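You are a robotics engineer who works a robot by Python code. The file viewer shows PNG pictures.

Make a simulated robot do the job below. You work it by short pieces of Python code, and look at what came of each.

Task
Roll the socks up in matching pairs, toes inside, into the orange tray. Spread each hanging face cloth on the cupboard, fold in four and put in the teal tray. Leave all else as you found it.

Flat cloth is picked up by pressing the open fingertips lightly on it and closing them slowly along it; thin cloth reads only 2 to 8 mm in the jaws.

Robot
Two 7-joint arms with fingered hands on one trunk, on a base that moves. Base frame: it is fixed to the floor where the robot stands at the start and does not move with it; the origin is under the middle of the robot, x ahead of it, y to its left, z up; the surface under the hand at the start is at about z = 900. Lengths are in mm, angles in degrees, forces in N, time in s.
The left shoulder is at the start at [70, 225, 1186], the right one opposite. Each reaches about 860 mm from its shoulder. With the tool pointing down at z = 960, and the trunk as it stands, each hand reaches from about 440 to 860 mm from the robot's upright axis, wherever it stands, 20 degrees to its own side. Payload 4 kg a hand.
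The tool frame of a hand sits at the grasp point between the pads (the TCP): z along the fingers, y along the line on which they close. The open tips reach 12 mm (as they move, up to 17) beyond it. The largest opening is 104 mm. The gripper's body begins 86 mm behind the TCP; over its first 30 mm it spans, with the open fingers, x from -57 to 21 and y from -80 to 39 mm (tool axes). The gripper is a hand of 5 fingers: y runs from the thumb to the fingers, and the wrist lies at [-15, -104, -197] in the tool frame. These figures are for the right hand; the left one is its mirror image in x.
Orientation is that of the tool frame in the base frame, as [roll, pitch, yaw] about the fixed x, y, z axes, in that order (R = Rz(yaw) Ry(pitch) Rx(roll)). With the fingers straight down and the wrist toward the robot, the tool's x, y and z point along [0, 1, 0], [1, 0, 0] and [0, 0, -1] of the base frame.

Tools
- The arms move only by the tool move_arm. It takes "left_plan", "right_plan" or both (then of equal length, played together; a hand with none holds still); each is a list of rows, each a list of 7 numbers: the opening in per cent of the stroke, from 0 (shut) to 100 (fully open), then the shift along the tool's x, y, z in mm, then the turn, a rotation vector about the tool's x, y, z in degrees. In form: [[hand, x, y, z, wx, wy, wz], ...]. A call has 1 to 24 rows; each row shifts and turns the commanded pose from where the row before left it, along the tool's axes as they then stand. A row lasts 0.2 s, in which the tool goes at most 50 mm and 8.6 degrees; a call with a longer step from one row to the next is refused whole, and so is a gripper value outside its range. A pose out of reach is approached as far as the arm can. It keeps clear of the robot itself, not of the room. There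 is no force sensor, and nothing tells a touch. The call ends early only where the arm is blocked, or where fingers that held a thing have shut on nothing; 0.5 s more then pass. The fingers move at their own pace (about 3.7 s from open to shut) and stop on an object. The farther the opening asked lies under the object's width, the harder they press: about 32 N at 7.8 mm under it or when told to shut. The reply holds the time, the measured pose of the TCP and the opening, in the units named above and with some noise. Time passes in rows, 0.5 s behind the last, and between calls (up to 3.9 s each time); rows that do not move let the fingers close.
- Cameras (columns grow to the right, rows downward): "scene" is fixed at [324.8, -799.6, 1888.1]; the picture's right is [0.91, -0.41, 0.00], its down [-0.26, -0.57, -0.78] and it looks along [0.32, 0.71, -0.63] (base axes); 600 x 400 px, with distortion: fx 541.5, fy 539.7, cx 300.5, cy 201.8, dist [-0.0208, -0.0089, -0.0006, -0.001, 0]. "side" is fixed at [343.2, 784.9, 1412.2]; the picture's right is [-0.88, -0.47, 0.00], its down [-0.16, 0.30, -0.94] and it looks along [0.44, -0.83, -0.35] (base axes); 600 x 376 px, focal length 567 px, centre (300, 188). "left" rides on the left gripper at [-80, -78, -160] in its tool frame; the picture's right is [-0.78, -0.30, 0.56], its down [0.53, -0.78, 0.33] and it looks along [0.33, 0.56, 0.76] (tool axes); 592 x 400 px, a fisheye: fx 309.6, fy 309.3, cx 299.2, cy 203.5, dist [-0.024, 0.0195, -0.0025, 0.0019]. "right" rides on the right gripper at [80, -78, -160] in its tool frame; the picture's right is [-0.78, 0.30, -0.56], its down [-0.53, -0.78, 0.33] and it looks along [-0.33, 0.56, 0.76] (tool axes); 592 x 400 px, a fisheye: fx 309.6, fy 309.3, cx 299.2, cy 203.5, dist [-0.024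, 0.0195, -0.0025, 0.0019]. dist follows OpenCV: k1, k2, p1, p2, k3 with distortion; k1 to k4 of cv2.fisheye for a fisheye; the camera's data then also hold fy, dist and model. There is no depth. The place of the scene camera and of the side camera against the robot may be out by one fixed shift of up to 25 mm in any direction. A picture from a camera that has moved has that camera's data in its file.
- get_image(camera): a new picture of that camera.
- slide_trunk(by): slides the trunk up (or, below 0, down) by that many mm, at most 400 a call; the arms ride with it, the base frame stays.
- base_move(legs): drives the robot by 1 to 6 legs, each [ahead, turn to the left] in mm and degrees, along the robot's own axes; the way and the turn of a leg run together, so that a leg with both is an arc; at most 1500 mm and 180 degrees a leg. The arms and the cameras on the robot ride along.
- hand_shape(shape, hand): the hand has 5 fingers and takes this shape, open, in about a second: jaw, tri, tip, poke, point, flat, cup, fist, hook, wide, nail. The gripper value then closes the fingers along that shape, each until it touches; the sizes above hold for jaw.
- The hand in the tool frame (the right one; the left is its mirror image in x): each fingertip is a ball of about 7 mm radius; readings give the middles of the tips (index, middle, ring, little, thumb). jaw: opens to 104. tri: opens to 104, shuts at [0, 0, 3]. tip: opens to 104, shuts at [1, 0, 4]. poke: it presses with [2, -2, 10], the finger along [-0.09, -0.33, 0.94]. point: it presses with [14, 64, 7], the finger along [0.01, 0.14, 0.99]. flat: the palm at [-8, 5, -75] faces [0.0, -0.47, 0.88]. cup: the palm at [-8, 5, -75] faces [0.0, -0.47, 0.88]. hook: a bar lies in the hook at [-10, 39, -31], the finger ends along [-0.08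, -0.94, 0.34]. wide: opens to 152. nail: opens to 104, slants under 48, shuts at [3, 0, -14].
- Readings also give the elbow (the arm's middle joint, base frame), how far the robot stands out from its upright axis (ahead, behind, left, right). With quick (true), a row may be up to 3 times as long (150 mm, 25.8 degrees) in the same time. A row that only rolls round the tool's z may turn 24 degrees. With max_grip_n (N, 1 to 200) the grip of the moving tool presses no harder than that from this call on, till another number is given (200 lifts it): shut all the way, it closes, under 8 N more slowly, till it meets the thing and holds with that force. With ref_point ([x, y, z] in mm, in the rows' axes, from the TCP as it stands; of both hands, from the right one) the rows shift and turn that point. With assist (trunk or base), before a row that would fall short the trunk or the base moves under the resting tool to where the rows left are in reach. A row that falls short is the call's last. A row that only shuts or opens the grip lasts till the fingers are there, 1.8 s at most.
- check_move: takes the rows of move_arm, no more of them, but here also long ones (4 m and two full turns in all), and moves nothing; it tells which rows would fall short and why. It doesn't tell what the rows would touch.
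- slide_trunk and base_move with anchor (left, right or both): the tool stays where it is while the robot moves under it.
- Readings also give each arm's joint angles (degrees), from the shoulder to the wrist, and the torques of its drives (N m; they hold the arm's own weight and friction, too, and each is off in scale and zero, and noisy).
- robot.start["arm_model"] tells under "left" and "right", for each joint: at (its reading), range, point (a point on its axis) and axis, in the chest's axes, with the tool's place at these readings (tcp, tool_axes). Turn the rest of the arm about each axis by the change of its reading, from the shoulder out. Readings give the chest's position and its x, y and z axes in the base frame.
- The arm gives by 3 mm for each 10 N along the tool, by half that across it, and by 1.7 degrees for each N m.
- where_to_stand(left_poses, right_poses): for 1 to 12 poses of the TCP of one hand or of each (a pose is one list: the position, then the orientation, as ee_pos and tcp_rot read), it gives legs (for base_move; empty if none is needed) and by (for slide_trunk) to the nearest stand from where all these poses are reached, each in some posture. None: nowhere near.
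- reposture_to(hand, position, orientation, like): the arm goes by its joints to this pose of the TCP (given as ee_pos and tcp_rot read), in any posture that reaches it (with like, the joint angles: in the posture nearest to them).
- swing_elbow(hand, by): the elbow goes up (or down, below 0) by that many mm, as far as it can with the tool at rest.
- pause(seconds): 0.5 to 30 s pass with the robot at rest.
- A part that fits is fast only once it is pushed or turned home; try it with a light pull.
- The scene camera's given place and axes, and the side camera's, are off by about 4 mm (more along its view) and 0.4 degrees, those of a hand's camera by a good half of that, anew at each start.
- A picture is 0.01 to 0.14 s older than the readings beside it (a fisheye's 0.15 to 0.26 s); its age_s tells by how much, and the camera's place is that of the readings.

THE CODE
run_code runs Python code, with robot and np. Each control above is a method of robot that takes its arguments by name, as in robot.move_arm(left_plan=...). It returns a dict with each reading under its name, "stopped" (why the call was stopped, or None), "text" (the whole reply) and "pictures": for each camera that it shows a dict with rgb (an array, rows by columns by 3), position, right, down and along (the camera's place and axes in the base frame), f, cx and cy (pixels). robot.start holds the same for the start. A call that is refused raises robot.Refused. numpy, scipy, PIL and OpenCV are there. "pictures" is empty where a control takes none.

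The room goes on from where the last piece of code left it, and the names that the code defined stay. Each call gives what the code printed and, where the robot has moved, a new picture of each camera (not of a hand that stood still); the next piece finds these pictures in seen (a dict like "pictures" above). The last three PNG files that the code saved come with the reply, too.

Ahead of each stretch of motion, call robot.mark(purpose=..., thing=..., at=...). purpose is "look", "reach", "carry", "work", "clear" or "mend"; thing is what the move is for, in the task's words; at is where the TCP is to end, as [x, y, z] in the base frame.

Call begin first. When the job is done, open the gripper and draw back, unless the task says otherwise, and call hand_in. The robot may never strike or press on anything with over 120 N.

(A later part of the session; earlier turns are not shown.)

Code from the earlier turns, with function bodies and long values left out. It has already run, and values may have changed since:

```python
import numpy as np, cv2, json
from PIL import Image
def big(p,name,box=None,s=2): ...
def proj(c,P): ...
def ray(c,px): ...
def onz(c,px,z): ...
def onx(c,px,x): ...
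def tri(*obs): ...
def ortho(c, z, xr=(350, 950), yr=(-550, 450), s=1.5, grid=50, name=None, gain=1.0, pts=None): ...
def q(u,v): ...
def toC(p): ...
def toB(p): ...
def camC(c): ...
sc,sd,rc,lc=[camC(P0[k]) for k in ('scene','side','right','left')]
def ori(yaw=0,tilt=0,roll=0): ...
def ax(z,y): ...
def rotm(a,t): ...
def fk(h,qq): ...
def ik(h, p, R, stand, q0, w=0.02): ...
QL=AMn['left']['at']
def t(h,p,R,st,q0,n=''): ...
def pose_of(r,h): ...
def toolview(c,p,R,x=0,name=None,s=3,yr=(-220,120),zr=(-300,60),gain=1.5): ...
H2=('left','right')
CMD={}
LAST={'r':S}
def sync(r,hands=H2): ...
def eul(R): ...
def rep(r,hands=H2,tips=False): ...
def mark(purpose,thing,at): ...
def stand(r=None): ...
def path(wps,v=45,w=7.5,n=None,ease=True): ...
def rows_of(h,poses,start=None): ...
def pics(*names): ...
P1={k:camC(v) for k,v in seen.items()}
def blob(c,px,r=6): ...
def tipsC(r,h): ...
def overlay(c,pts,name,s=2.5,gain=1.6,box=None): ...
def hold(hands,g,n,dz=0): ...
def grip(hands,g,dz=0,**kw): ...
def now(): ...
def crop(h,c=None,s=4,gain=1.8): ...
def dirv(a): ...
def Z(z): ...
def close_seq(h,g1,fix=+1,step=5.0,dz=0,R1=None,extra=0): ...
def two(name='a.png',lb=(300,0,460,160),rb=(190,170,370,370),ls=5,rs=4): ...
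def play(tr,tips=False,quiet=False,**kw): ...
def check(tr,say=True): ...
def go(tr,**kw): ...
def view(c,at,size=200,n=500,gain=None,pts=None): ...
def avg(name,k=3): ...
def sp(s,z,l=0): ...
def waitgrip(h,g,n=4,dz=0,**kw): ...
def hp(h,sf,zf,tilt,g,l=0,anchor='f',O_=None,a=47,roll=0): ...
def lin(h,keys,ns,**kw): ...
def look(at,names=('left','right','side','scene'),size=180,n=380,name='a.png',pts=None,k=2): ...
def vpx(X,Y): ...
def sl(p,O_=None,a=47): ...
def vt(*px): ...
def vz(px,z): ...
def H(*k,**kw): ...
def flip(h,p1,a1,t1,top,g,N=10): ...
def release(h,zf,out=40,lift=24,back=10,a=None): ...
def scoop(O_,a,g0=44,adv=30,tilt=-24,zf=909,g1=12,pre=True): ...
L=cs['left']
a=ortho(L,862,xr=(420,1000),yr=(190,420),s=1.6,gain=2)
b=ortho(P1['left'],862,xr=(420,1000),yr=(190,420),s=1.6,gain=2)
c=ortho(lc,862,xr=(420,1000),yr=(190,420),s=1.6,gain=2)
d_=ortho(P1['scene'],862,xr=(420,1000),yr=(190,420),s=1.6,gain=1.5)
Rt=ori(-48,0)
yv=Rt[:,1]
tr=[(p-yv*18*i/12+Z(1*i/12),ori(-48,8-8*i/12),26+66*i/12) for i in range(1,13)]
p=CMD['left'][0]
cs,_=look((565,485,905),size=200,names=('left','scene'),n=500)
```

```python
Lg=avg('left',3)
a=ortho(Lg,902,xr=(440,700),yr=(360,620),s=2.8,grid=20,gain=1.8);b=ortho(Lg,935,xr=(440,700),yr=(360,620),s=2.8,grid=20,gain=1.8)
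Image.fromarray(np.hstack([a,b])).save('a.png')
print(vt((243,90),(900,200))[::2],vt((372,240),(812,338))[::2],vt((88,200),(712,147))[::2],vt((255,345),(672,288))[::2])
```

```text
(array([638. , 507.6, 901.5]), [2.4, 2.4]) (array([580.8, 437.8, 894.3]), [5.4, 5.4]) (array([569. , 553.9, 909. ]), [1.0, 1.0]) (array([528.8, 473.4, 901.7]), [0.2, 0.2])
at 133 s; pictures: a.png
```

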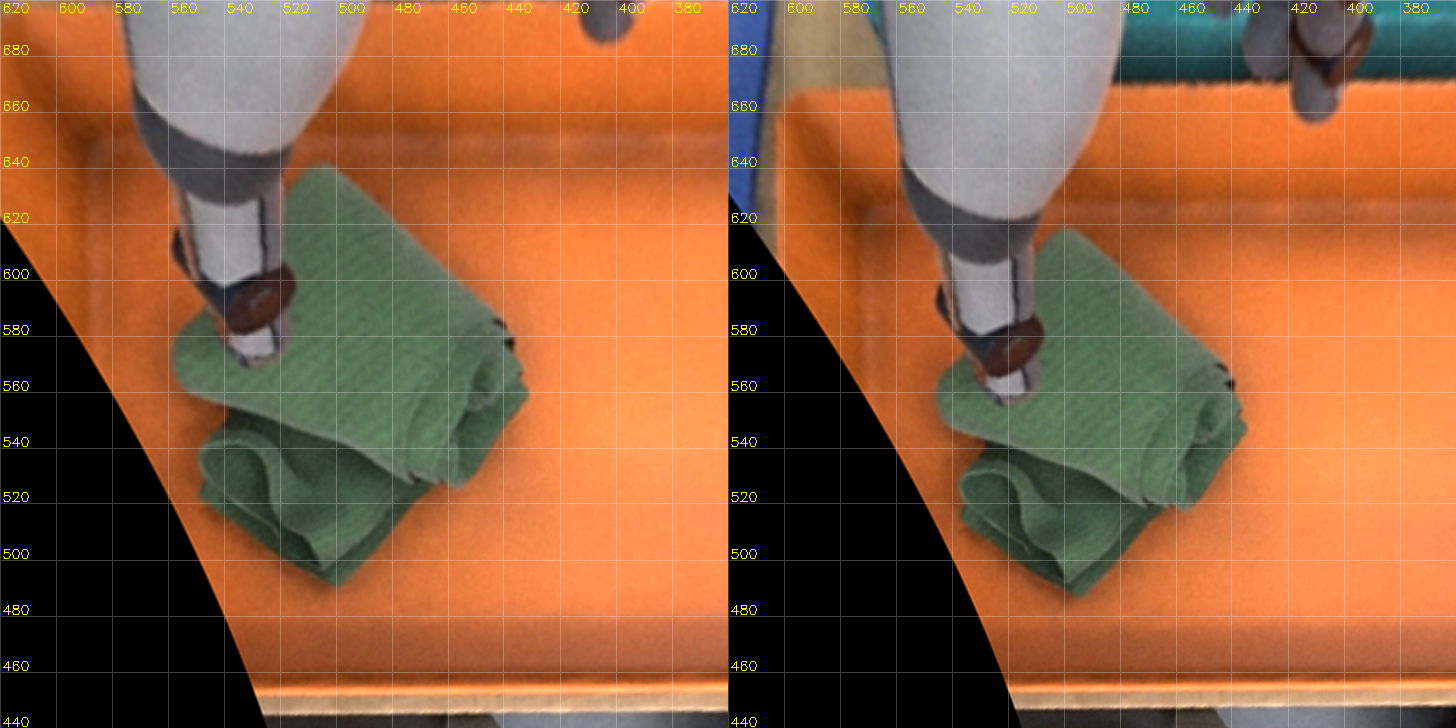

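```python
def hand_spheres(h,g):
    yt=g/2+7;S_=[]
    for x,xk,zt,yk,dy in [(-6,-8,4,36,0),(11,11,4,40,0),(28,29,0,38,0),(43,47,-12,32,3)]:
        tip=np.array([x,yt+dy,zt]);pip=np.array([(x+xk)/2,26+.66*yt+(yk-38),-30+min(0,zt)*.7]);mcp=np.array([xk,yk,-69]);dip=tip*.55+pip*.45+np.array([0,2.5,1.5])
        S_+=[(*tip,7.5),(*dip,9),(*pip,10.5),(*((pip+mcp)/2),9),(*mcp,11)]
    tt=np.array([0,-yt-1,3]);tb=np.array([-3,-25,-88])
    for f,rr in [(0,7.5),(.17,9.5),(.35,9),(.5,13),(.7,17),(.9,17)]: S_.append((*(tt+(tb-tt)*f),rr))
    for x in (-6,15,38):
        for f in (0,.33,.66): S_.append((x,20-85*f,-82-58*f,17))
    S_+=[(15,-62,-140,37),(15,-83,-168,36),(15,-104,-197,38),(-80,-84,-168,22),(-45,-80,-165,10)]
    S_=np.array(S_,float)
    if h=='right': S_[:,0]*=-1
    return S_
def tray_boxes(u0,u1,v0,v1): return [((u0,v0,880),(u0+4,v1,936)),((u1-4,v0,880),(u1,v1,936)),((u0,v0,880),(u1,v0+4,936)),((u0,v1-4,880),(u1,v1,936))]
BOX={'orange':tray_boxes(457,670,241,603),'teal':tray_boxes(690,874,241,575),'table':[((445,228,840),(965,900,883))],'cup':[((519,-536,0),(972,211,901))],
     'bench':[((-300,310,800),(412,1000,925))],'wall':[((972,-900,0),(1100,900,2500))],'sill':[((930,-1500,1190),(1000,215,2500))],'rail':[((859,-740,1151),(881,350,1173))]}
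def clear(h,poses,skip=()):
    best={}
    for k,(p,R,g) in enumerate(poses):
        Sx=hand_spheres(h,g);Cn=p+Sx[:,:3]@R.T
        for n,bs in BOX.items():
            if n in skip: continue
            for lo,hi in bs:
                dd=np.linalg.norm(np.maximum(np.maximum(np.array(lo)-Cn,Cn-np.array(hi)),0),axis=1)-Sx[:,3];i=int(dd.argmin())
                if n not in best or dd[i]<best[n][0]: best[n]=(round(float(dd[i]),1),k,i)
    return {n:b for n,b in best.items() if b[0]<30}
for a_,ro,tl,O_ in [(138,0,-24,(603,466,0)),(135,12,-20,(603,466,0)),(135,-12,-20,(603,466,0)),(132,-15,-20,(600,462,0)),(128,-15,-20,(600,462,0)),(132,15,-20,(600,462,0))]:
    ps=hp('left',-12,891,tl,40,0,O_=np.array(O_,float),a=a_,roll=ro);print(a_,ro,tl,clear('left',[ps]),(ps[0]+hand_spheres('left',40)[[0,5,10,15,20],:3]@ps[1].T).round())
for a_,pp in [(150,(545,440,908)),(140,(548,440,908)),(160,(545,480,908)),(150,(550,490,908)),(130,(555,410,908))]:
    for tl in (30,40):
        ps=(np.array(pp,float),ori(a_-180,tl),14);print(a_,pp,tl,clear('left',[ps]),end=' ');t('left',ps[0],ps[1],stand(),np.array(LAST['r']['left_joint angles']))
```

```text
138 0 -24 {'orange': (-6.5, 0, 17), 'teal': (16.0, 0, 18), 'table': (0.0, 0, 0)} [[608. 454. 891.]
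 [619. 466. 891.]
 [632. 478. 894.]
 [647. 484. 904.]
 [575. 491. 914.]]
135 12 -20 {'orange': (-0.3, 0, 17), 'teal': (23.7, 0, 17), 'table': (-1.1, 0, 0)} [[607. 454. 889.]
 [620. 465. 893.]
 [633. 474. 900.]
 [647. 477. 913.]
 [575. 494. 910.]]
135 -12 -20 {'orange': (-9.0, 0, 18), 'teal': (9.3, 0, 19), 'table': (-2.1, 0, 5)} [[607. 453. 892.]
 [618. 466. 888.]
 [631. 478. 889.]
 [647. 486. 896.]
 [575. 494. 910.]]
132 -15 -20 {'orange': (-9.0, 0, 18), 'teal': (8.5, 0, 19), 'table': (-3.1, 0, 10)} [[604. 449. 892.]
 [615. 461. 888.]
 [628. 473. 887.]
 [645. 480. 894.]
 [574. 491. 910.]]
128 -15 -20 {'orange': (-9.0, 0, 18), 'teal': (7.6, 0, 19), 'table': (-3.1, 0, 10)} [[603. 449. 892.]
 [615. 460. 888.]
 [629. 471. 887.]
 [646. 477. 894.]
 [576. 493. 910.]]
132 15 -20 {'orange': (4.5, 0, 17), 'teal': (28.5, 0, 17), 'table': (-1.4, 0, 0)} [[603. 450. 889.]
 [617. 460. 893.]
 [630. 468. 901.]
 [644. 469. 915.]
 [573. 491. 910.]]
150 (545, 440, 908) 30 {'orange': (24.6, 0, 25), 'table': (7.4, 0, 20)}  left [545. 440. 908.] err 0 [ 147.  118. -137.   64.  133.  -72.  -87.] elbow [ 174.  325. 1057.]
150 (545, 440, 908) 40 {'orange': (8.9, 0, 35), 'table': (5.6, 0, 20), 'bench': (17.8, 0, 35)}  left [545. 440. 908.] err 0 [-12.  50.  52.  58. 116. -87. -86.] elbow [211. 292. 989.]
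140 (548, 440, 908) 30 {'orange': (25.3, 0, 35), 'table': (7.4, 0, 20)}  left [548. 440. 908.] err 0 [ -8.  60.  39.  51. 116. -92. -90.] elbow [ 233.  320. 1033.]
140 (548, 440, 908) 40 {'orange': (2.7, 0, 35), 'table': (5.6, 0, 20), 'bench': (24.0, 0, 36)}  left [548. 440. 908.] err 0 [ -2.  58.  39.  42. 120. -97. -95.] elbow [ 249.  314. 1023.]
160 (545, 480, 908) 30 {'orange': (21.8, 0, 25), 'table': (7.4, 0, 20)}  left [545. 480. 908.] err 0 [ 148.  119. -134.   61.  130.  -67.  -84.] elbow [ 172.  323. 1054.]
160 (545, 480, 908) 40 {'orange': (7.9, 0, 25), 'table': (5.6, 0, 20), 'bench': (14.2, 0, 35)}  left [545. 480. 908.] err 0 [ 156.  124. -133.   56.  132.  -72.  -90.] elbow [ 182.  309. 1022.]
150 (550, 490, 908) 30 {'orange': (25.6, 0, 35), 'table': (7.4, 0, 20)}  left [550. 490. 908.] err 14 [ 131.  104. -145.   52.  162.  -69. -102.] elbow [ 199.  350. 1129.]
150 (550, 490, 908) 40 {'orange': (6.5, 0, 35), 'table': (5.6, 0, 20), 'bench': (19.9, 0, 35)}  left [550. 490. 908.] err 8 [ 168.  117. -145.   40.  134.  -85.  -97.] elbow [ 226.  326. 1046.]
130 (555, 410, 908) 30 {'table': (7.4, 0, 20)}  left [555. 410. 908.] err 0 [ -4.  63.  28.  50. 122. -96. -94.] elbow [ 247.  326. 1045.]
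130 (555, 410, 908) 40 {'orange': (6.0, 0, 35), 'table': (5.6, 0, 20)}  left [555. 410. 908.] err 0 [   4.   61.   26.   39.  124. -103.  -99.] elbow [ 267.  319. 1035.]
at 133 s; pictures: none, as the robot has not moved
```

```python
Og=np.array([601,463,0.]);kw=dict(O_=Og,a=133,roll=12)
t1=path({'left':[hp('left',-10,965,-8,42,0,**kw),hp('left',-14,925,-18,42,0,**kw),hp('left',-12,894,-20,42,0,**kw)]},v=[7,14,12],w=6)
t2=lin('left',[(-12,894,-20,42,0),(17,894,-20,13,0)],[6],**kw)
print(clear('left',t1['left']+t2))
mark('mend','green socks',t1['left'][-1][0])
r=go(t1,tips=True)
_,a=look((578,490,905),size=190,name=None,names=('left','scene'))
r=go({'left':t2},quiet=True);r=waitgrip('left',5,4,tips=True)
_,b=look((578,490,905),size=190,name=None,names=('left','scene'));Image.fromarray(np.hstack([a,b])).save('a.png')
```

```text
{'orange': (2.2, 11, 17), 'teal': (26.1, 11, 17), 'table': (1.9, 17, 0)}
t 135.7 stopped None
left [591.8 472.2 906.7] d [ 0.3  0.1 -0.1] ypr [-47.1 -19.9  12.1] dR 0.2 grip 42.2 q [57, 88, -67, 68, 106, -65, -77] elb [269.0, 356.0, 1176.0]
   tips [[-6.5, 28.1, 4.0], [10.9, 28.1, 4.5], [27.8, 27.8, -0.3], [42.5, 29.8, -12.0], [-0.1, -28.9, 3.0]] tq [6.34, 9.2, 5.69, -1.89, 0.18, 0.18, -0.23]
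t 139.7 stopped None
left [582.3 483.2 905.3] d [ 1.3 -0.2  3.5] ypr [-47.  -19.9  12.2] dR 0.3 grip 17.0 q [57, 89, -67, 67, 108, -65, -79] elb [266.0, 357.0, 1178.0]
   tips [[-5.9, 14.3, 3.8], [11.1, 17.0, 3.6], [28.4, 12.6, 0.9], [42.0, 13.8, -12.6], [0.1, -15.1, 3.1]] tq [4.47, 8.51, 3.91, -1.9, -0.07, -0.08, -0.14]
at 140 s; pictures: scene, left, side, a.png
```

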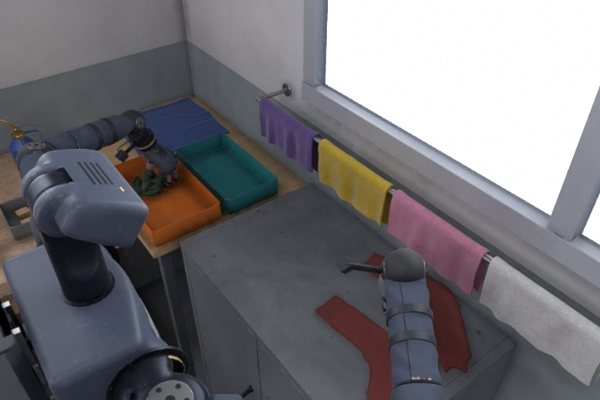

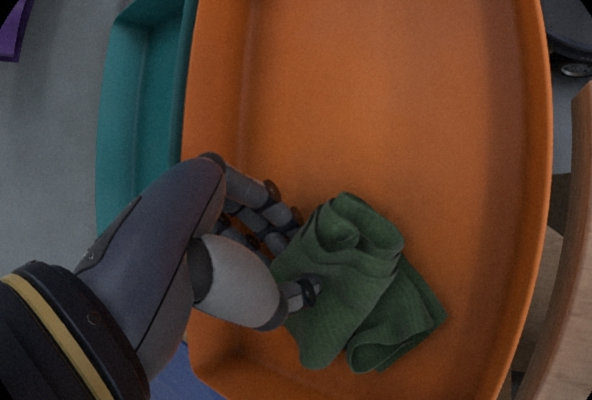

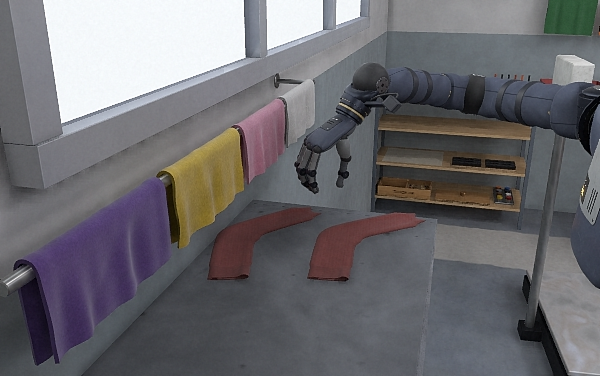

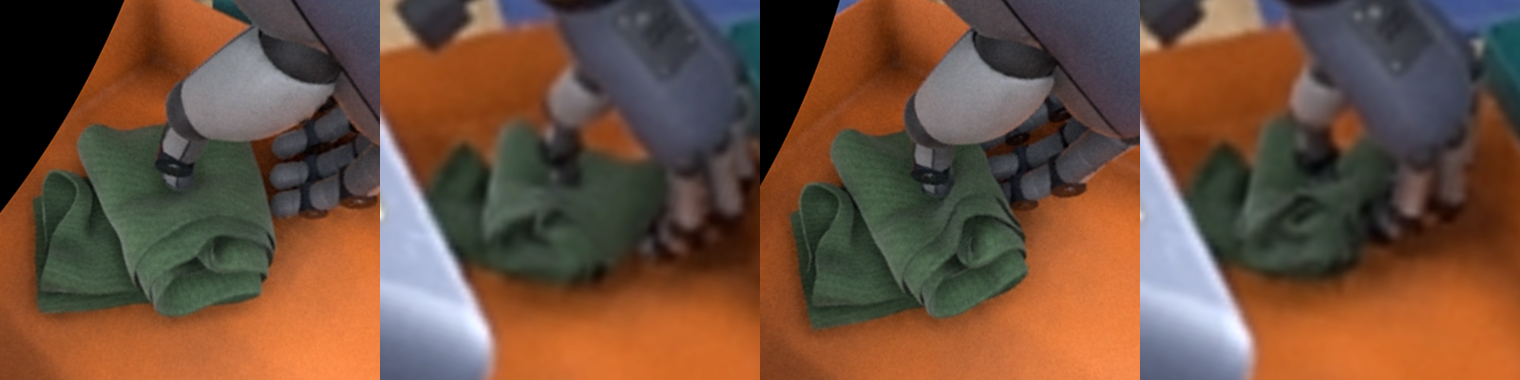

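```python
tr=path({'left':[((580,478,930),ori(-42,-8,8),5),((570,468,952),ori(-33,14,2),5),((558,466,952),ori(-26,34,0),5)]},v=14,w=7)
print(clear('left',tr['left']))
r=go(tr,tips=True)
cs,_=look((570,465,925),size=190,names=('left','scene'),n=500)
```

```text
{'orange': (23.0, 0, 17), 'table': (12.1, 0, 0)}
t 142.4 stopped None
left [559.4 466.5 951.9] d [ 1.4  0.5 -0.1] ypr [-26.1  34.1   0.2] dR 0.2 grip 12.9 q [119, 106, -130, 60, 165, -65, -98] elb [180.0, 349.0, 1134.0]
   tips [[-6.0, 12.6, 4.1], [10.5, 14.5, 3.1], [27.4, 9.1, 0.1], [41.8, 10.4, -11.8], [0.7, -11.4, 2.0]] tq [1.74, -10.98, 6.64, -1.46, 0.96, -0.28, -0.15]
at 143 s; pictures: scene, left, side, a.png
```

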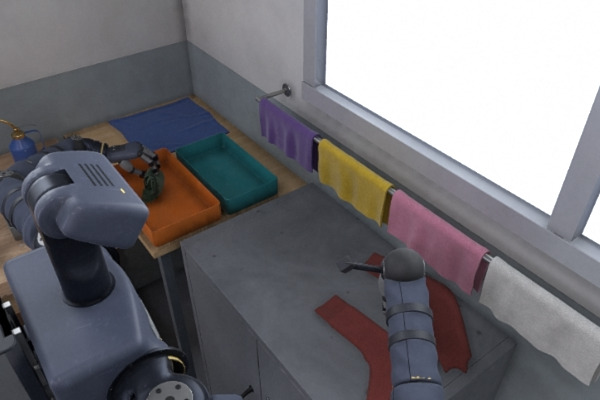

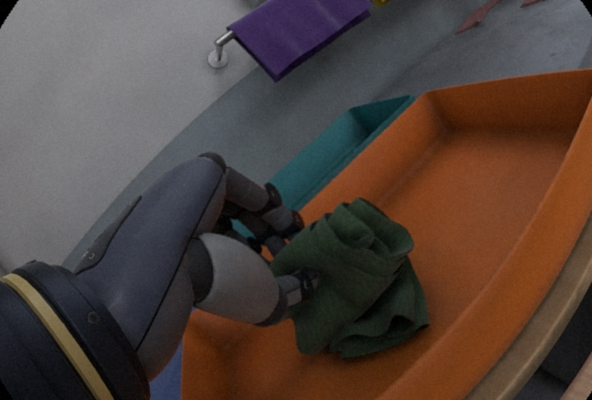

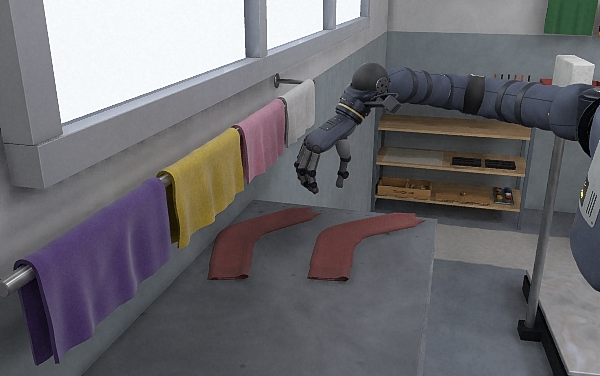

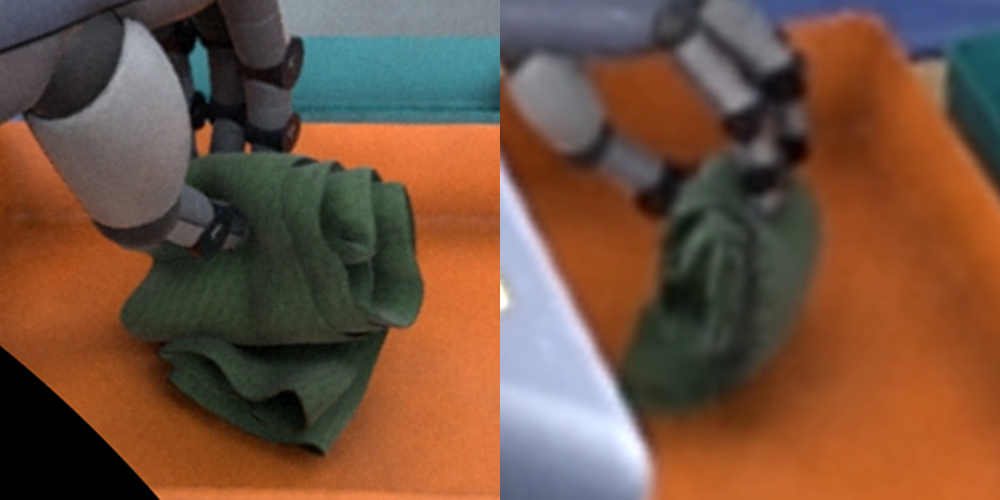

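```python
Rf=ori(-27,34)
tr=path({'left':[((604,440,957),Rf,5),((600,442,944),Rf,5),((578,453,938),Rf,5),((555,465,926),Rf,5),((537,474,910),Rf,5)]},v=[16,8,10,10,10],w=7)
print(clear('left',tr['left']));print(check(tr))
r=go(tr,tips=True)
cs,_=look((560,465,905),size=190,names=('left','scene'),n=500)
```

```text
{'orange': (14.9, 13, 25), 'table': (11.1, 13, 20)}
14 rows: every row is in reach
True
t 149.4 stopped None
left [538.3 474.1 912.4] d [1.3 0.1 2.4] ypr [-27.2  34.2   0.2] dR 0.3 grip 13.3 q [152, 117, -139, 53, 137, -76, -92] elb [189.0, 328.0, 1058.0]
   tips [[-6.3, 14.3, 4.7], [10.5, 14.5, 3.1], [27.4, 9.1, 0.1], [41.8, 10.4, -11.8], [0.7, -11.4, 2.0]] tq [0.72, -16.46, 4.08, 0.3, 0.03, -0.2, -0.29]
at 149 s; pictures: scene, left, side, a.png
```

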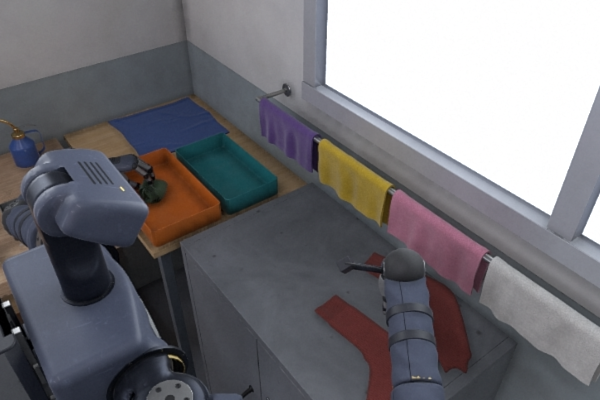

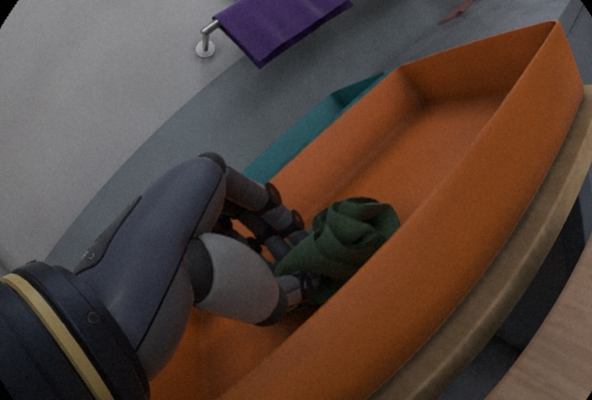

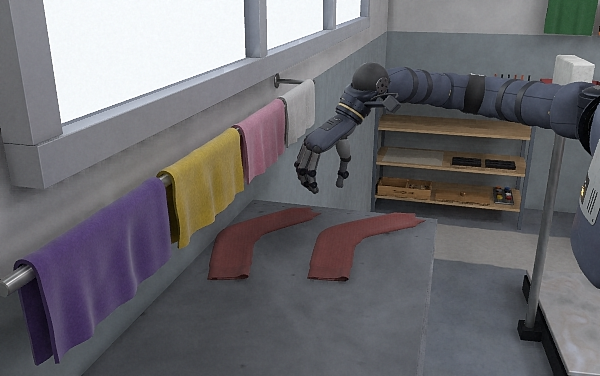

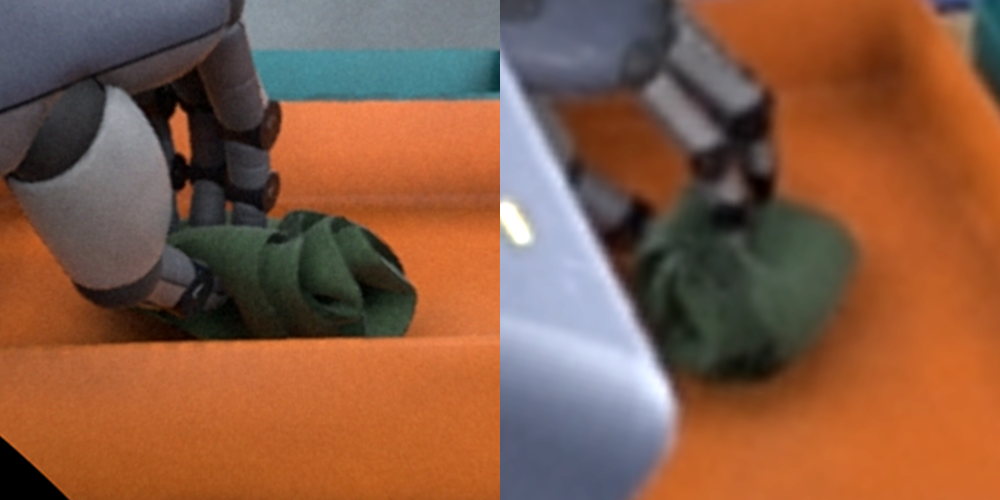

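```python
rl=release('left',910,out=38,lift=40,back=8)
print(clear('left',rl),check({'left':rl}))
mark('clear','green socks',(555,455,1000))
r=go({'left':rl})
p=CMD['left'][0]
r=go(path({'left':[((560,450,1005),ori(-27,-8),44)]},v=25))
cs,_=look((555,470,905),size=190,names=('left','scene'),n=600)
```

```text
11 rows: every row is in reach
{'orange': (17.6, 0, 24), 'table': (9.7, 0, 20)} True
t 152.0 stopped None
left [531.2 478.4 960.5] d [1.5 0.7 0.1] ypr [-26.7 -14.    0.4] dR 0.4 grip 43.7 q [124, 98, -119, 69, 103, -79, -55] elb [222.0, 357.0, 1163.0]
t 153.5 stopped None
left [ 561.1  450.5 1005. ] d [ 1.1  0.5 -0. ] ypr [-27.2  -8.   -0.1] dR 0.2 grip 43.7 q [125, 97, -114, 72, 105, -81, -51] elb [228.0, 356.0, 1168.0]
at 153 s; pictures: scene, left, side, a.png
```

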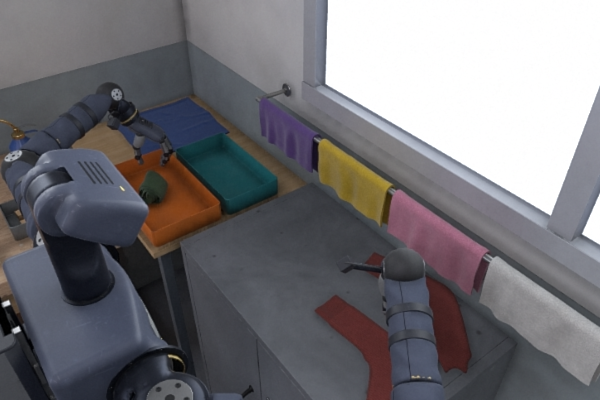

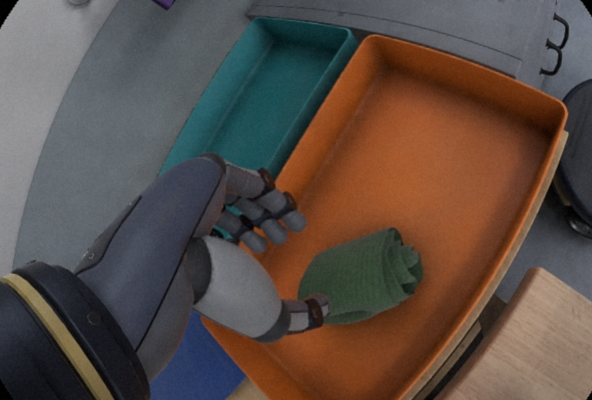

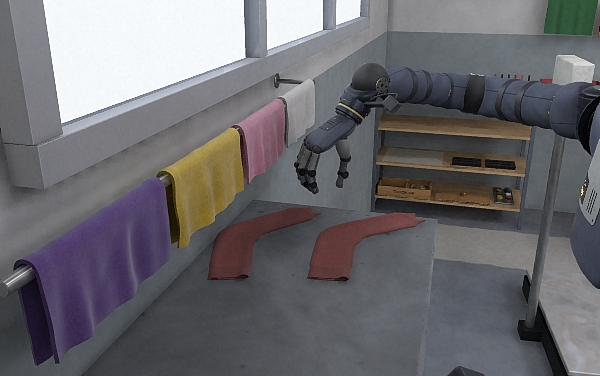

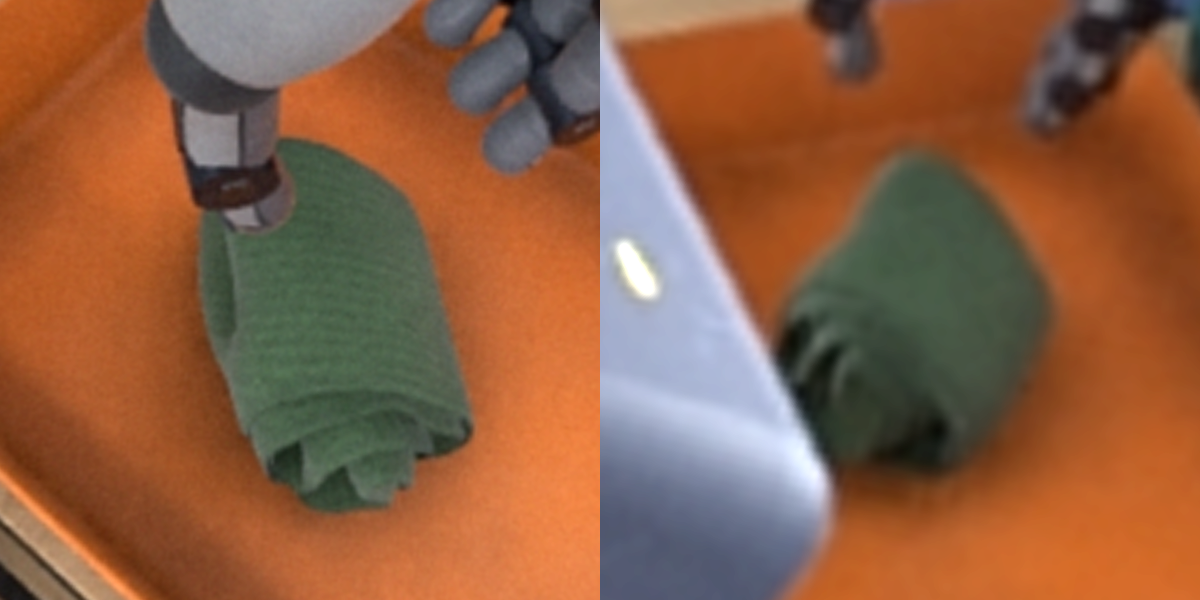

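```python
QLn=np.array([85,45,-90,85,105,-80,-60.]);QRn=np.array([84,20,-85,90,-115,65,-110.])
for hd in (-12,-18,-24):
    st=(165,-198,hd,1186);print('---',hd)
    t('left',(868,-190,913),ori(15,4),st,QL,'cuff');t('right',(835,-440,913),ori(-35,2),st,QRn,'foot')
    t('left',(685,-240,918),ori(8,0),st,QL,'cuff set');t('right',(610,-465,918),ori(-25,0),st,QRn,'foot set')
    for p,y,tl in [((585,-520,913),-133,-2),((665,-435,930),-133,30),((715,-365,928),-110,34),((712,-300,928),-86,34),((705,-230,928),-84,34)]: t('left',p,ori(y,tl),st,QLn,'roll')
```

```text
--- -12
cuff left [ 868 -190  913] err 0 [ 79.  25. -87.  78.  39. -80.  85.] elbow [ 600.   65. 1126.]
foot right [ 835 -440  913] err 0 [  90.   15. -106.   67. -124.   69.  -93.] elbow [ 490. -563. 1182.]
cuff set left [ 685 -240  918] err 0 [  91.   25. -104.  111.   51.  -90.  111.] elbow [ 606.   62. 1186.]
foot set right [ 610 -465  918] err 0 [  90.   47. -105.  125. -136.   82.  -81.] elbow [ 373. -706. 1183.]
roll left [ 585 -520  913] err 0 [ 77. -17. -81.  45. 103. -74. -65.] elbow [ 552. -169. 1119.]
roll left [ 665 -435  930] err 0 [ 68.  -6. -57.  31. 117. -89. -92.] elbow [ 570. -105. 1074.]
roll left [ 715 -365  928] err 0 [ 54.  13. -45.  61. 109. -72. -75.] elbow [ 557.   11. 1005.]
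roll left [ 712 -300  928] err 0 [ 44.  34. -50.  92. 102. -43. -51.] elbow [517. 135. 994.]
roll left [ 705 -230  928] err 0 [ 38.  45. -45.  99. 108. -43. -55.] elbow [ 485.  191. 1003.]
--- -18
cuff left [ 868 -190  913] err 0 [ 79.  35. -87.  85.  40. -82.  88.] elbow [ 617.   73. 1131.]
foot right [ 835 -440  913] err 0 [  89.    4. -105.   57. -122.   67.  -98.] elbow [ 474. -542. 1175.]
cuff set left [ 685 -240  918] err 0 [  91.   33. -105.  117.   50.  -92.  114.] elbow [ 625.   59. 1186.]
foot set right [ 610 -465  918] err 0 [  92.   38. -106.  120. -134.   79.  -82.] elbow [ 361. -697. 1191.]
roll left [ 585 -520  913] err 0 [ 76.  -7. -80.  56. 101. -72. -58.] elbow [ 584. -158. 1110.]
roll left [ 665 -435  930] err 0 [ 63.   6. -55.  47. 116. -85. -85.] elbow [ 592.  -81. 1048.]
roll left [ 715 -365  928] err 0 [ 49.  22. -42.  69. 110. -70. -72.] elbow [569.  23. 995.]
roll left [ 712 -300  928] err 0 [ 40.  44. -47.  98. 104. -39. -50.] elbow [ 531.  147. 1004.]
roll left [ 705 -230  928] err 0 [ 32.  54. -41. 104. 112. -39. -56.] elbow [ 497.  203. 1021.]
--- -24
cuff left [ 868 -190  913] err 0 [ 78.  45. -87.  91.  40. -83.  91.] elbow [ 631.   79. 1135.]
foot right [ 835 -440  913] err 0 [  87.   -6. -103.   46. -122.   64. -104.] elbow [ 457. -513. 1164.]
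cuff set left [ 685 -240  918] err 0 [  91.   41. -105.  122.   49.  -94.  116.] elbow [ 642.   57. 1184.]
foot set right [ 610 -465  918] err 0 [  93.   30. -107.  115. -132.   76.  -84.] elbow [ 348. -687. 1197.]
roll left [ 585 -520  913] err 0 [ 74.   3. -78.  65.  98. -71. -53.] elbow [ 612. -153. 1102.]
roll left [ 665 -435  930] err 0 [ 59.  16. -51.  58. 115. -83. -81.] elbow [ 608.  -67. 1030.]
roll left [ 715 -365  928] err 0 [ 46.  32. -41.  77. 114. -66. -70.] elbow [585.  39. 997.]
roll left [ 712 -300  928] err 0 [ 35.  53. -45. 103. 108. -34. -51.] elbow [ 545.  159. 1024.]
roll left [ 705 -230  928] err 0 [ 18.  59. -27. 108. 113. -38. -57.] elbow [ 499.  205. 1025.]
at 153 s; pictures: none, as the robot has not moved
```

```python
def turn(deg):
    r=robot.base_move(legs=[[0,float(deg)]]);g={h:CMD[h][2] for h in H2};sync(r);rep(r);print(np.round(stand(),1));return r
mark('reach','red sock',(871,-195,913))
r=turn(-17.5)
RL=ori(8,2,-6);RR=ori(-28,2,6)
tr=path({'left':[((760,60,1000),ori(-20,4),40),((790,-170,975),ori(4,14,-4),40),((860,-195,940),ori(8,10,-6),40)],
         'right':[((700,-505,1000),ori(8,2),38),((770,-462,965),ori(-15,4,4),38),((820,-447,938),ori(-28,3,6),38)]},v=[45,40,25],w=7.5)
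print(clear('left',tr['left']),clear('right',tr['right']),check(tr))
```

```text
t 155.5 stopped None
left [ 738.2  301.  1005. ] d [0. 0. 0.] ypr [-44.7  -7.9  -0.2] dR 0.0 grip 43.7 q [125, 97, -114, 72, 105, -81, -51] elb [392.0, 312.0, 1168.0]
right [ 663.8 -510.6 1029.8] d [0. 0. 0.] ypr [25.2 -0.1 -0.2] dR 0.0 grip 42.9 q [85, 48, -76, 101, -98, 64, -170] elb [314.0, -726.0, 1169.0]
[ 165.1 -197.   -18.1 1185.9]
16 rows: every row is in reach
{'cup': (23.7, 15, 20)} {'cup': (25.1, 15, 20)} True
at 156 s; pictures: scene, right, left, side
```

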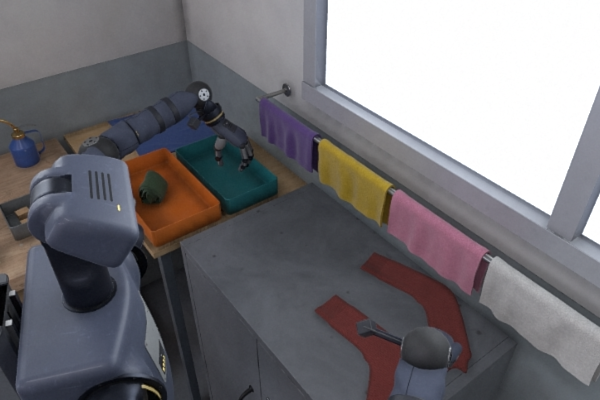

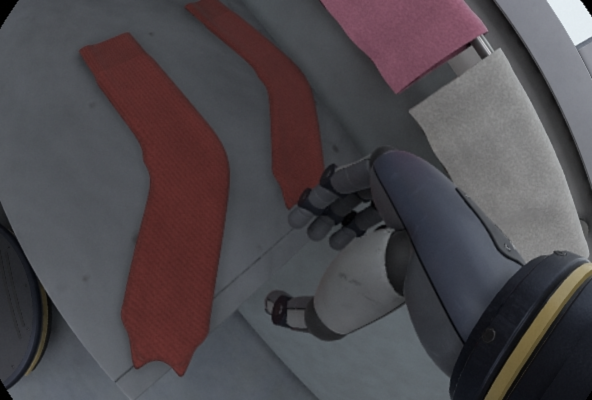

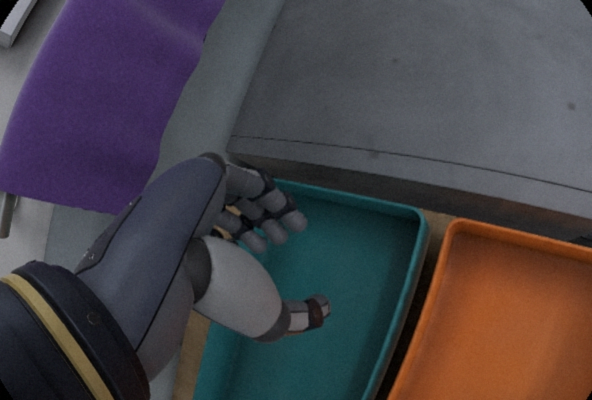

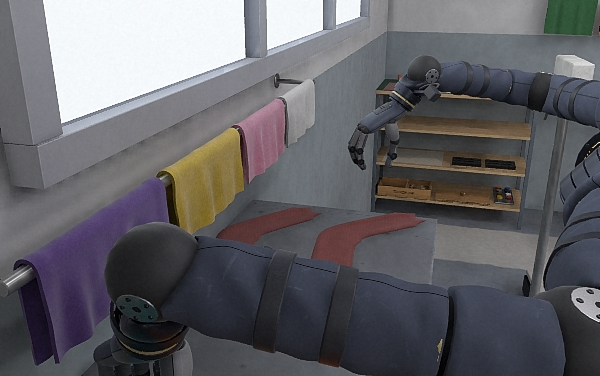

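```python
P4=now()
ortho(P4['right'],902,xr=(500,1000),yr=(-600,-100),s=2,gain=2,name='a.png')
r=go(tr,tips=True)
P5=now()
a=ortho(P5['left'],902,xr=(770,1000),yr=(-360,-120),s=3,grid=20,gain=2.4);b=ortho(P5['right'],902,xr=(770,1000),yr=(-540,-300),s=3,grid=20,gain=2.2)
Image.fromarray(np.hstack([a,b])).save('b.png')
```

```text
t 159.2 stopped None
left [ 860.2 -195.4  938.9] d [ 0.2 -0.4 -1.1] ypr [ 7.7 10.1 -5.8] dR 0.3 grip 40.3 q [99, 39, -115, 96, 44, -65, 103] elb [615.0, 94.0, 1218.0]
   tips [[-6.1, 26.6, 3.7], [11.1, 27.1, 4.4], [27.2, 26.3, 0.2], [42.0, 28.8, -11.7], [-0.1, -27.4, 3.4]] tq [16.71, -1.29, 6.29, -2.04, -0.95, -0.34, -0.17]
right [ 819.6 -447.4  938.1] d [-0.4 -0.4  0.1] ypr [-28.    2.8   5.7] dR 0.4 grip 39.2 q [79, 15, -82, 71, -137, 71, -108] elb [443.0, -595.0, 1125.0]
   tips [[6.7, 25.5, 3.8], [-11.5, 26.2, 3.8], [-28.3, 26.4, 0.4], [-42.9, 29.4, -11.9], [-0.1, -26.2, 1.7]] tq [19.25, 0.21, 6.01, 1.76, -0.83, -0.49, 0.01]
at 159 s; pictures: scene, right, left, side, a.png, b.png
```

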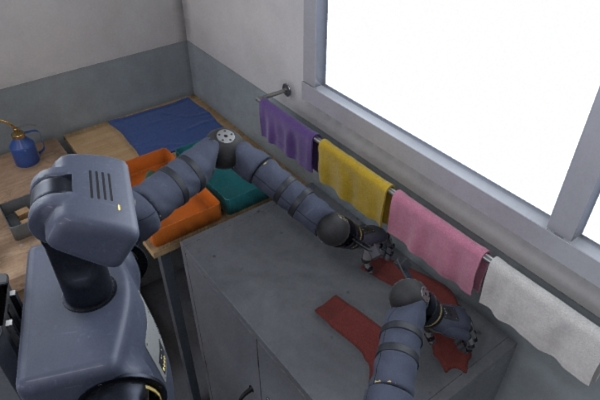

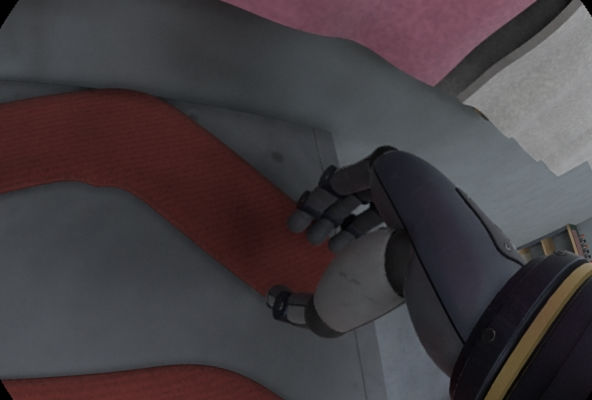

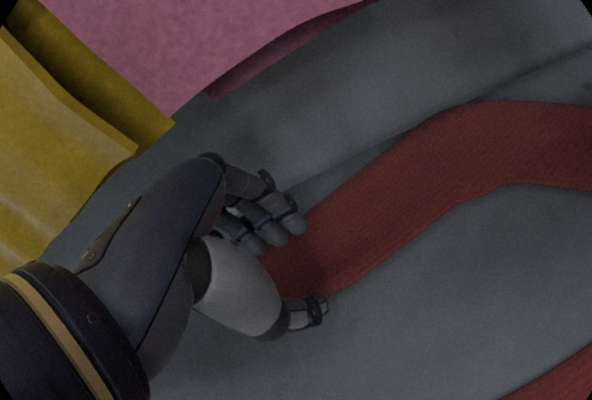

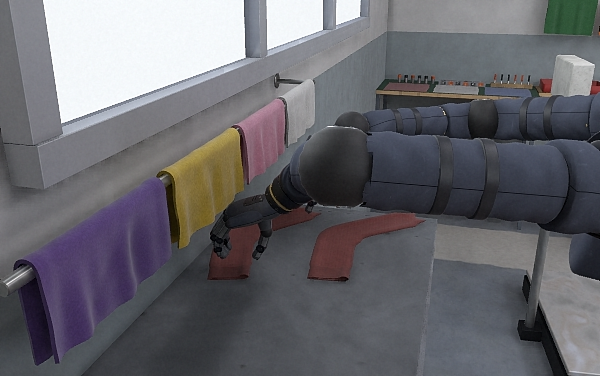

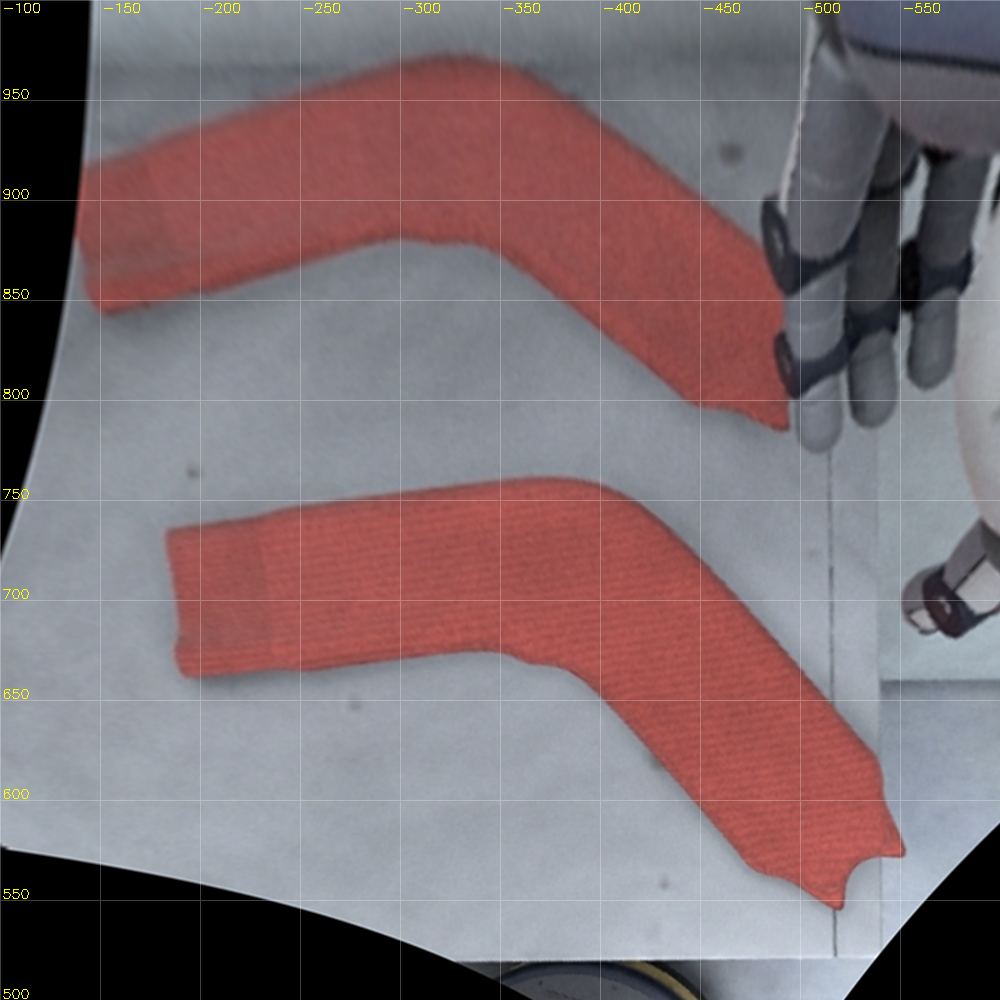

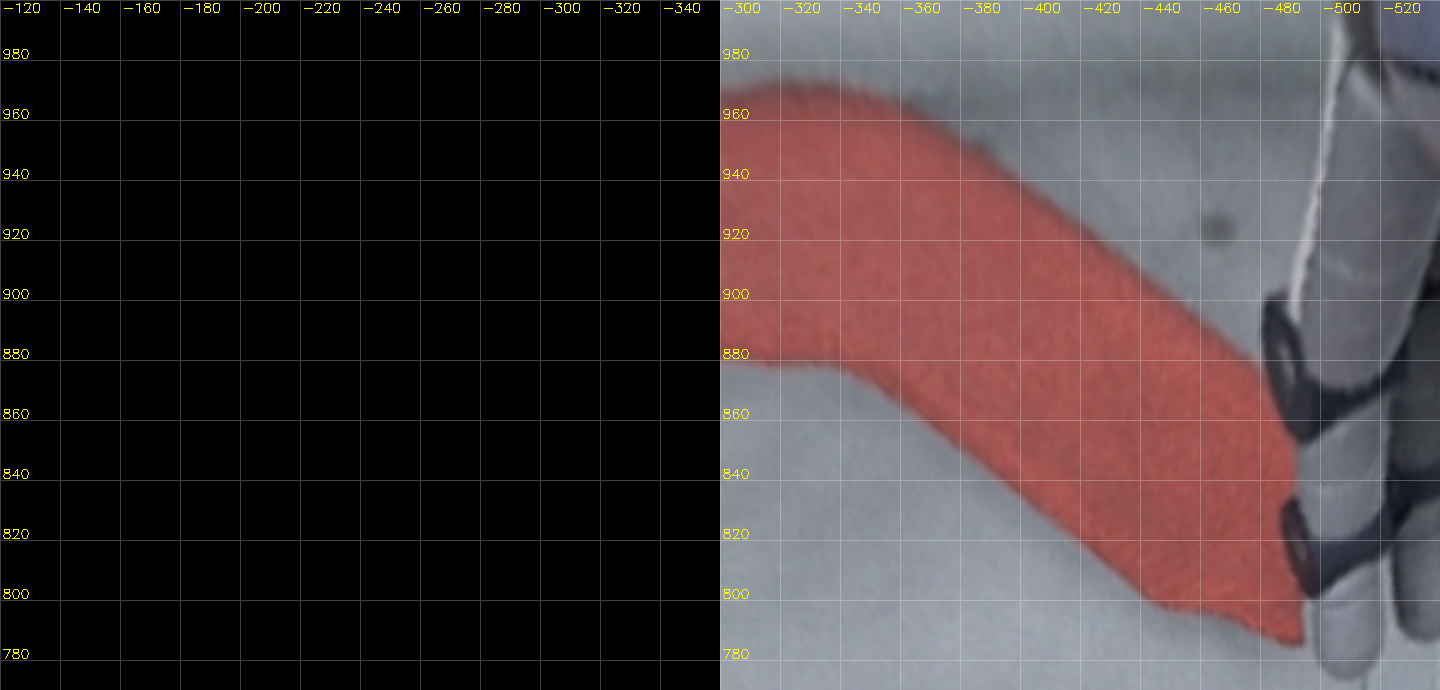

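```python
def trim(hands=H2):
    for h in hands:
        p,R=pose_of(LAST['r'],h);d_=p-CMD[h][0]
        CMD[h]=(CMD[h][0]+np.where(np.abs(d_)>0.6,d_,0),CMD[h][1],CMD[h][2])
def waitboth(g,n=4,dz=0,**kw):
    return play({h:[(CMD[h][0]+Z(dz*(i+1)/n),CMD[h][1],g) for i in range(n)] for h in H2},**kw)
trim()
mark('reach','red sock',(871,-195,913))
r=go(path({'left':[((869,-195,922),ori(8,4,-6),40),((871,-195,913.3),RL,40)],'right':[((825,-447,922),RR,40),((826,-447,913.3),RR,40)]},v=10,w=5),tips=True,max_grip_n=6)
r=go({h:close_seq(h,10,0.5,step=4.3) for h in H2},quiet=True)
r=waitboth(2,6,dz=0.7,tips=True)
a=crop('left');b=crop('right');Image.fromarray(np.hstack([a,b])).save('a.png')
```

```text
t 160.5 stopped None
left [ 870.2 -195.3  914.4] d [-0.8 -0.3  1.1] ypr [ 8.   2.  -6.1] dR 0.1 grip 40.3 q [96, 37, -113, 87, 54, -60, 94] elb [619.0, 84.0, 1207.0]
   tips [[-6.1, 26.6, 3.7], [11.1, 27.1, 4.4], [27.2, 26.3, 0.2], [42.0, 28.8, -11.7], [-0.1, -27.4, 3.4]] tq [16.98, -1.79, 6.14, -2.28, -0.84, -0.21, -0.15]
right [ 825.9 -447.1  913.3] d [-0.1 -0.1 -0. ] ypr [-28.    2.1   5.8] dR 0.2 grip 41.1 q [77, 14, -83, 67, -138, 68, -108] elb [446.0, -587.0, 1115.0]
   tips [[5.5, 27.0, 4.6], [-11.4, 27.9, 2.3], [-27.4, 28.5, -0.4], [-43.9, 30.4, -12.1], [-0.5, -28.7, 2.7]] tq [18.81, -0.13, 5.4, 1.73, -0.67, -0.33, -0.02]
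t 164.3 stopped None
left [ 878.3 -194.4  914.5] d [-0.1 -0.4  0.2] ypr [ 8.  2. -6.] dR 0.0 grip 8.5 q [96, 37, -113, 85, 54, -60, 93] elb [620.0, 82.0, 1205.0]
   tips [[-6.0, 9.9, 3.2], [11.1, 9.4, 2.9], [27.2, 5.7, 0.0], [42.9, 8.4, -11.1], [-0.1, -6.0, 0.5]] tq [16.87, -1.53, 6.6, -2.58, -0.67, -0.08, -0.13]
right [ 832.6 -451.4  914. ] d [-0.1 -0.8 -0.3] ypr [-28.    2.1   5.8] dR 0.2 grip 9.2 q [77, 13, -83, 65, -137, 67, -109] elb [447.0, -584.0, 1117.0]
   tips [[5.5, 8.9, 2.4], [-11.4, 9.7, 2.7], [-27.2, 5.2, 0.1], [-43.0, 9.1, -12.3], [1.0, -5.4, 1.0]] tq [19.4, 0.2, 5.64, 1.5, -0.69, -0.39, -0.04]
at 164 s; pictures: scene, right, left, side, a.png
```

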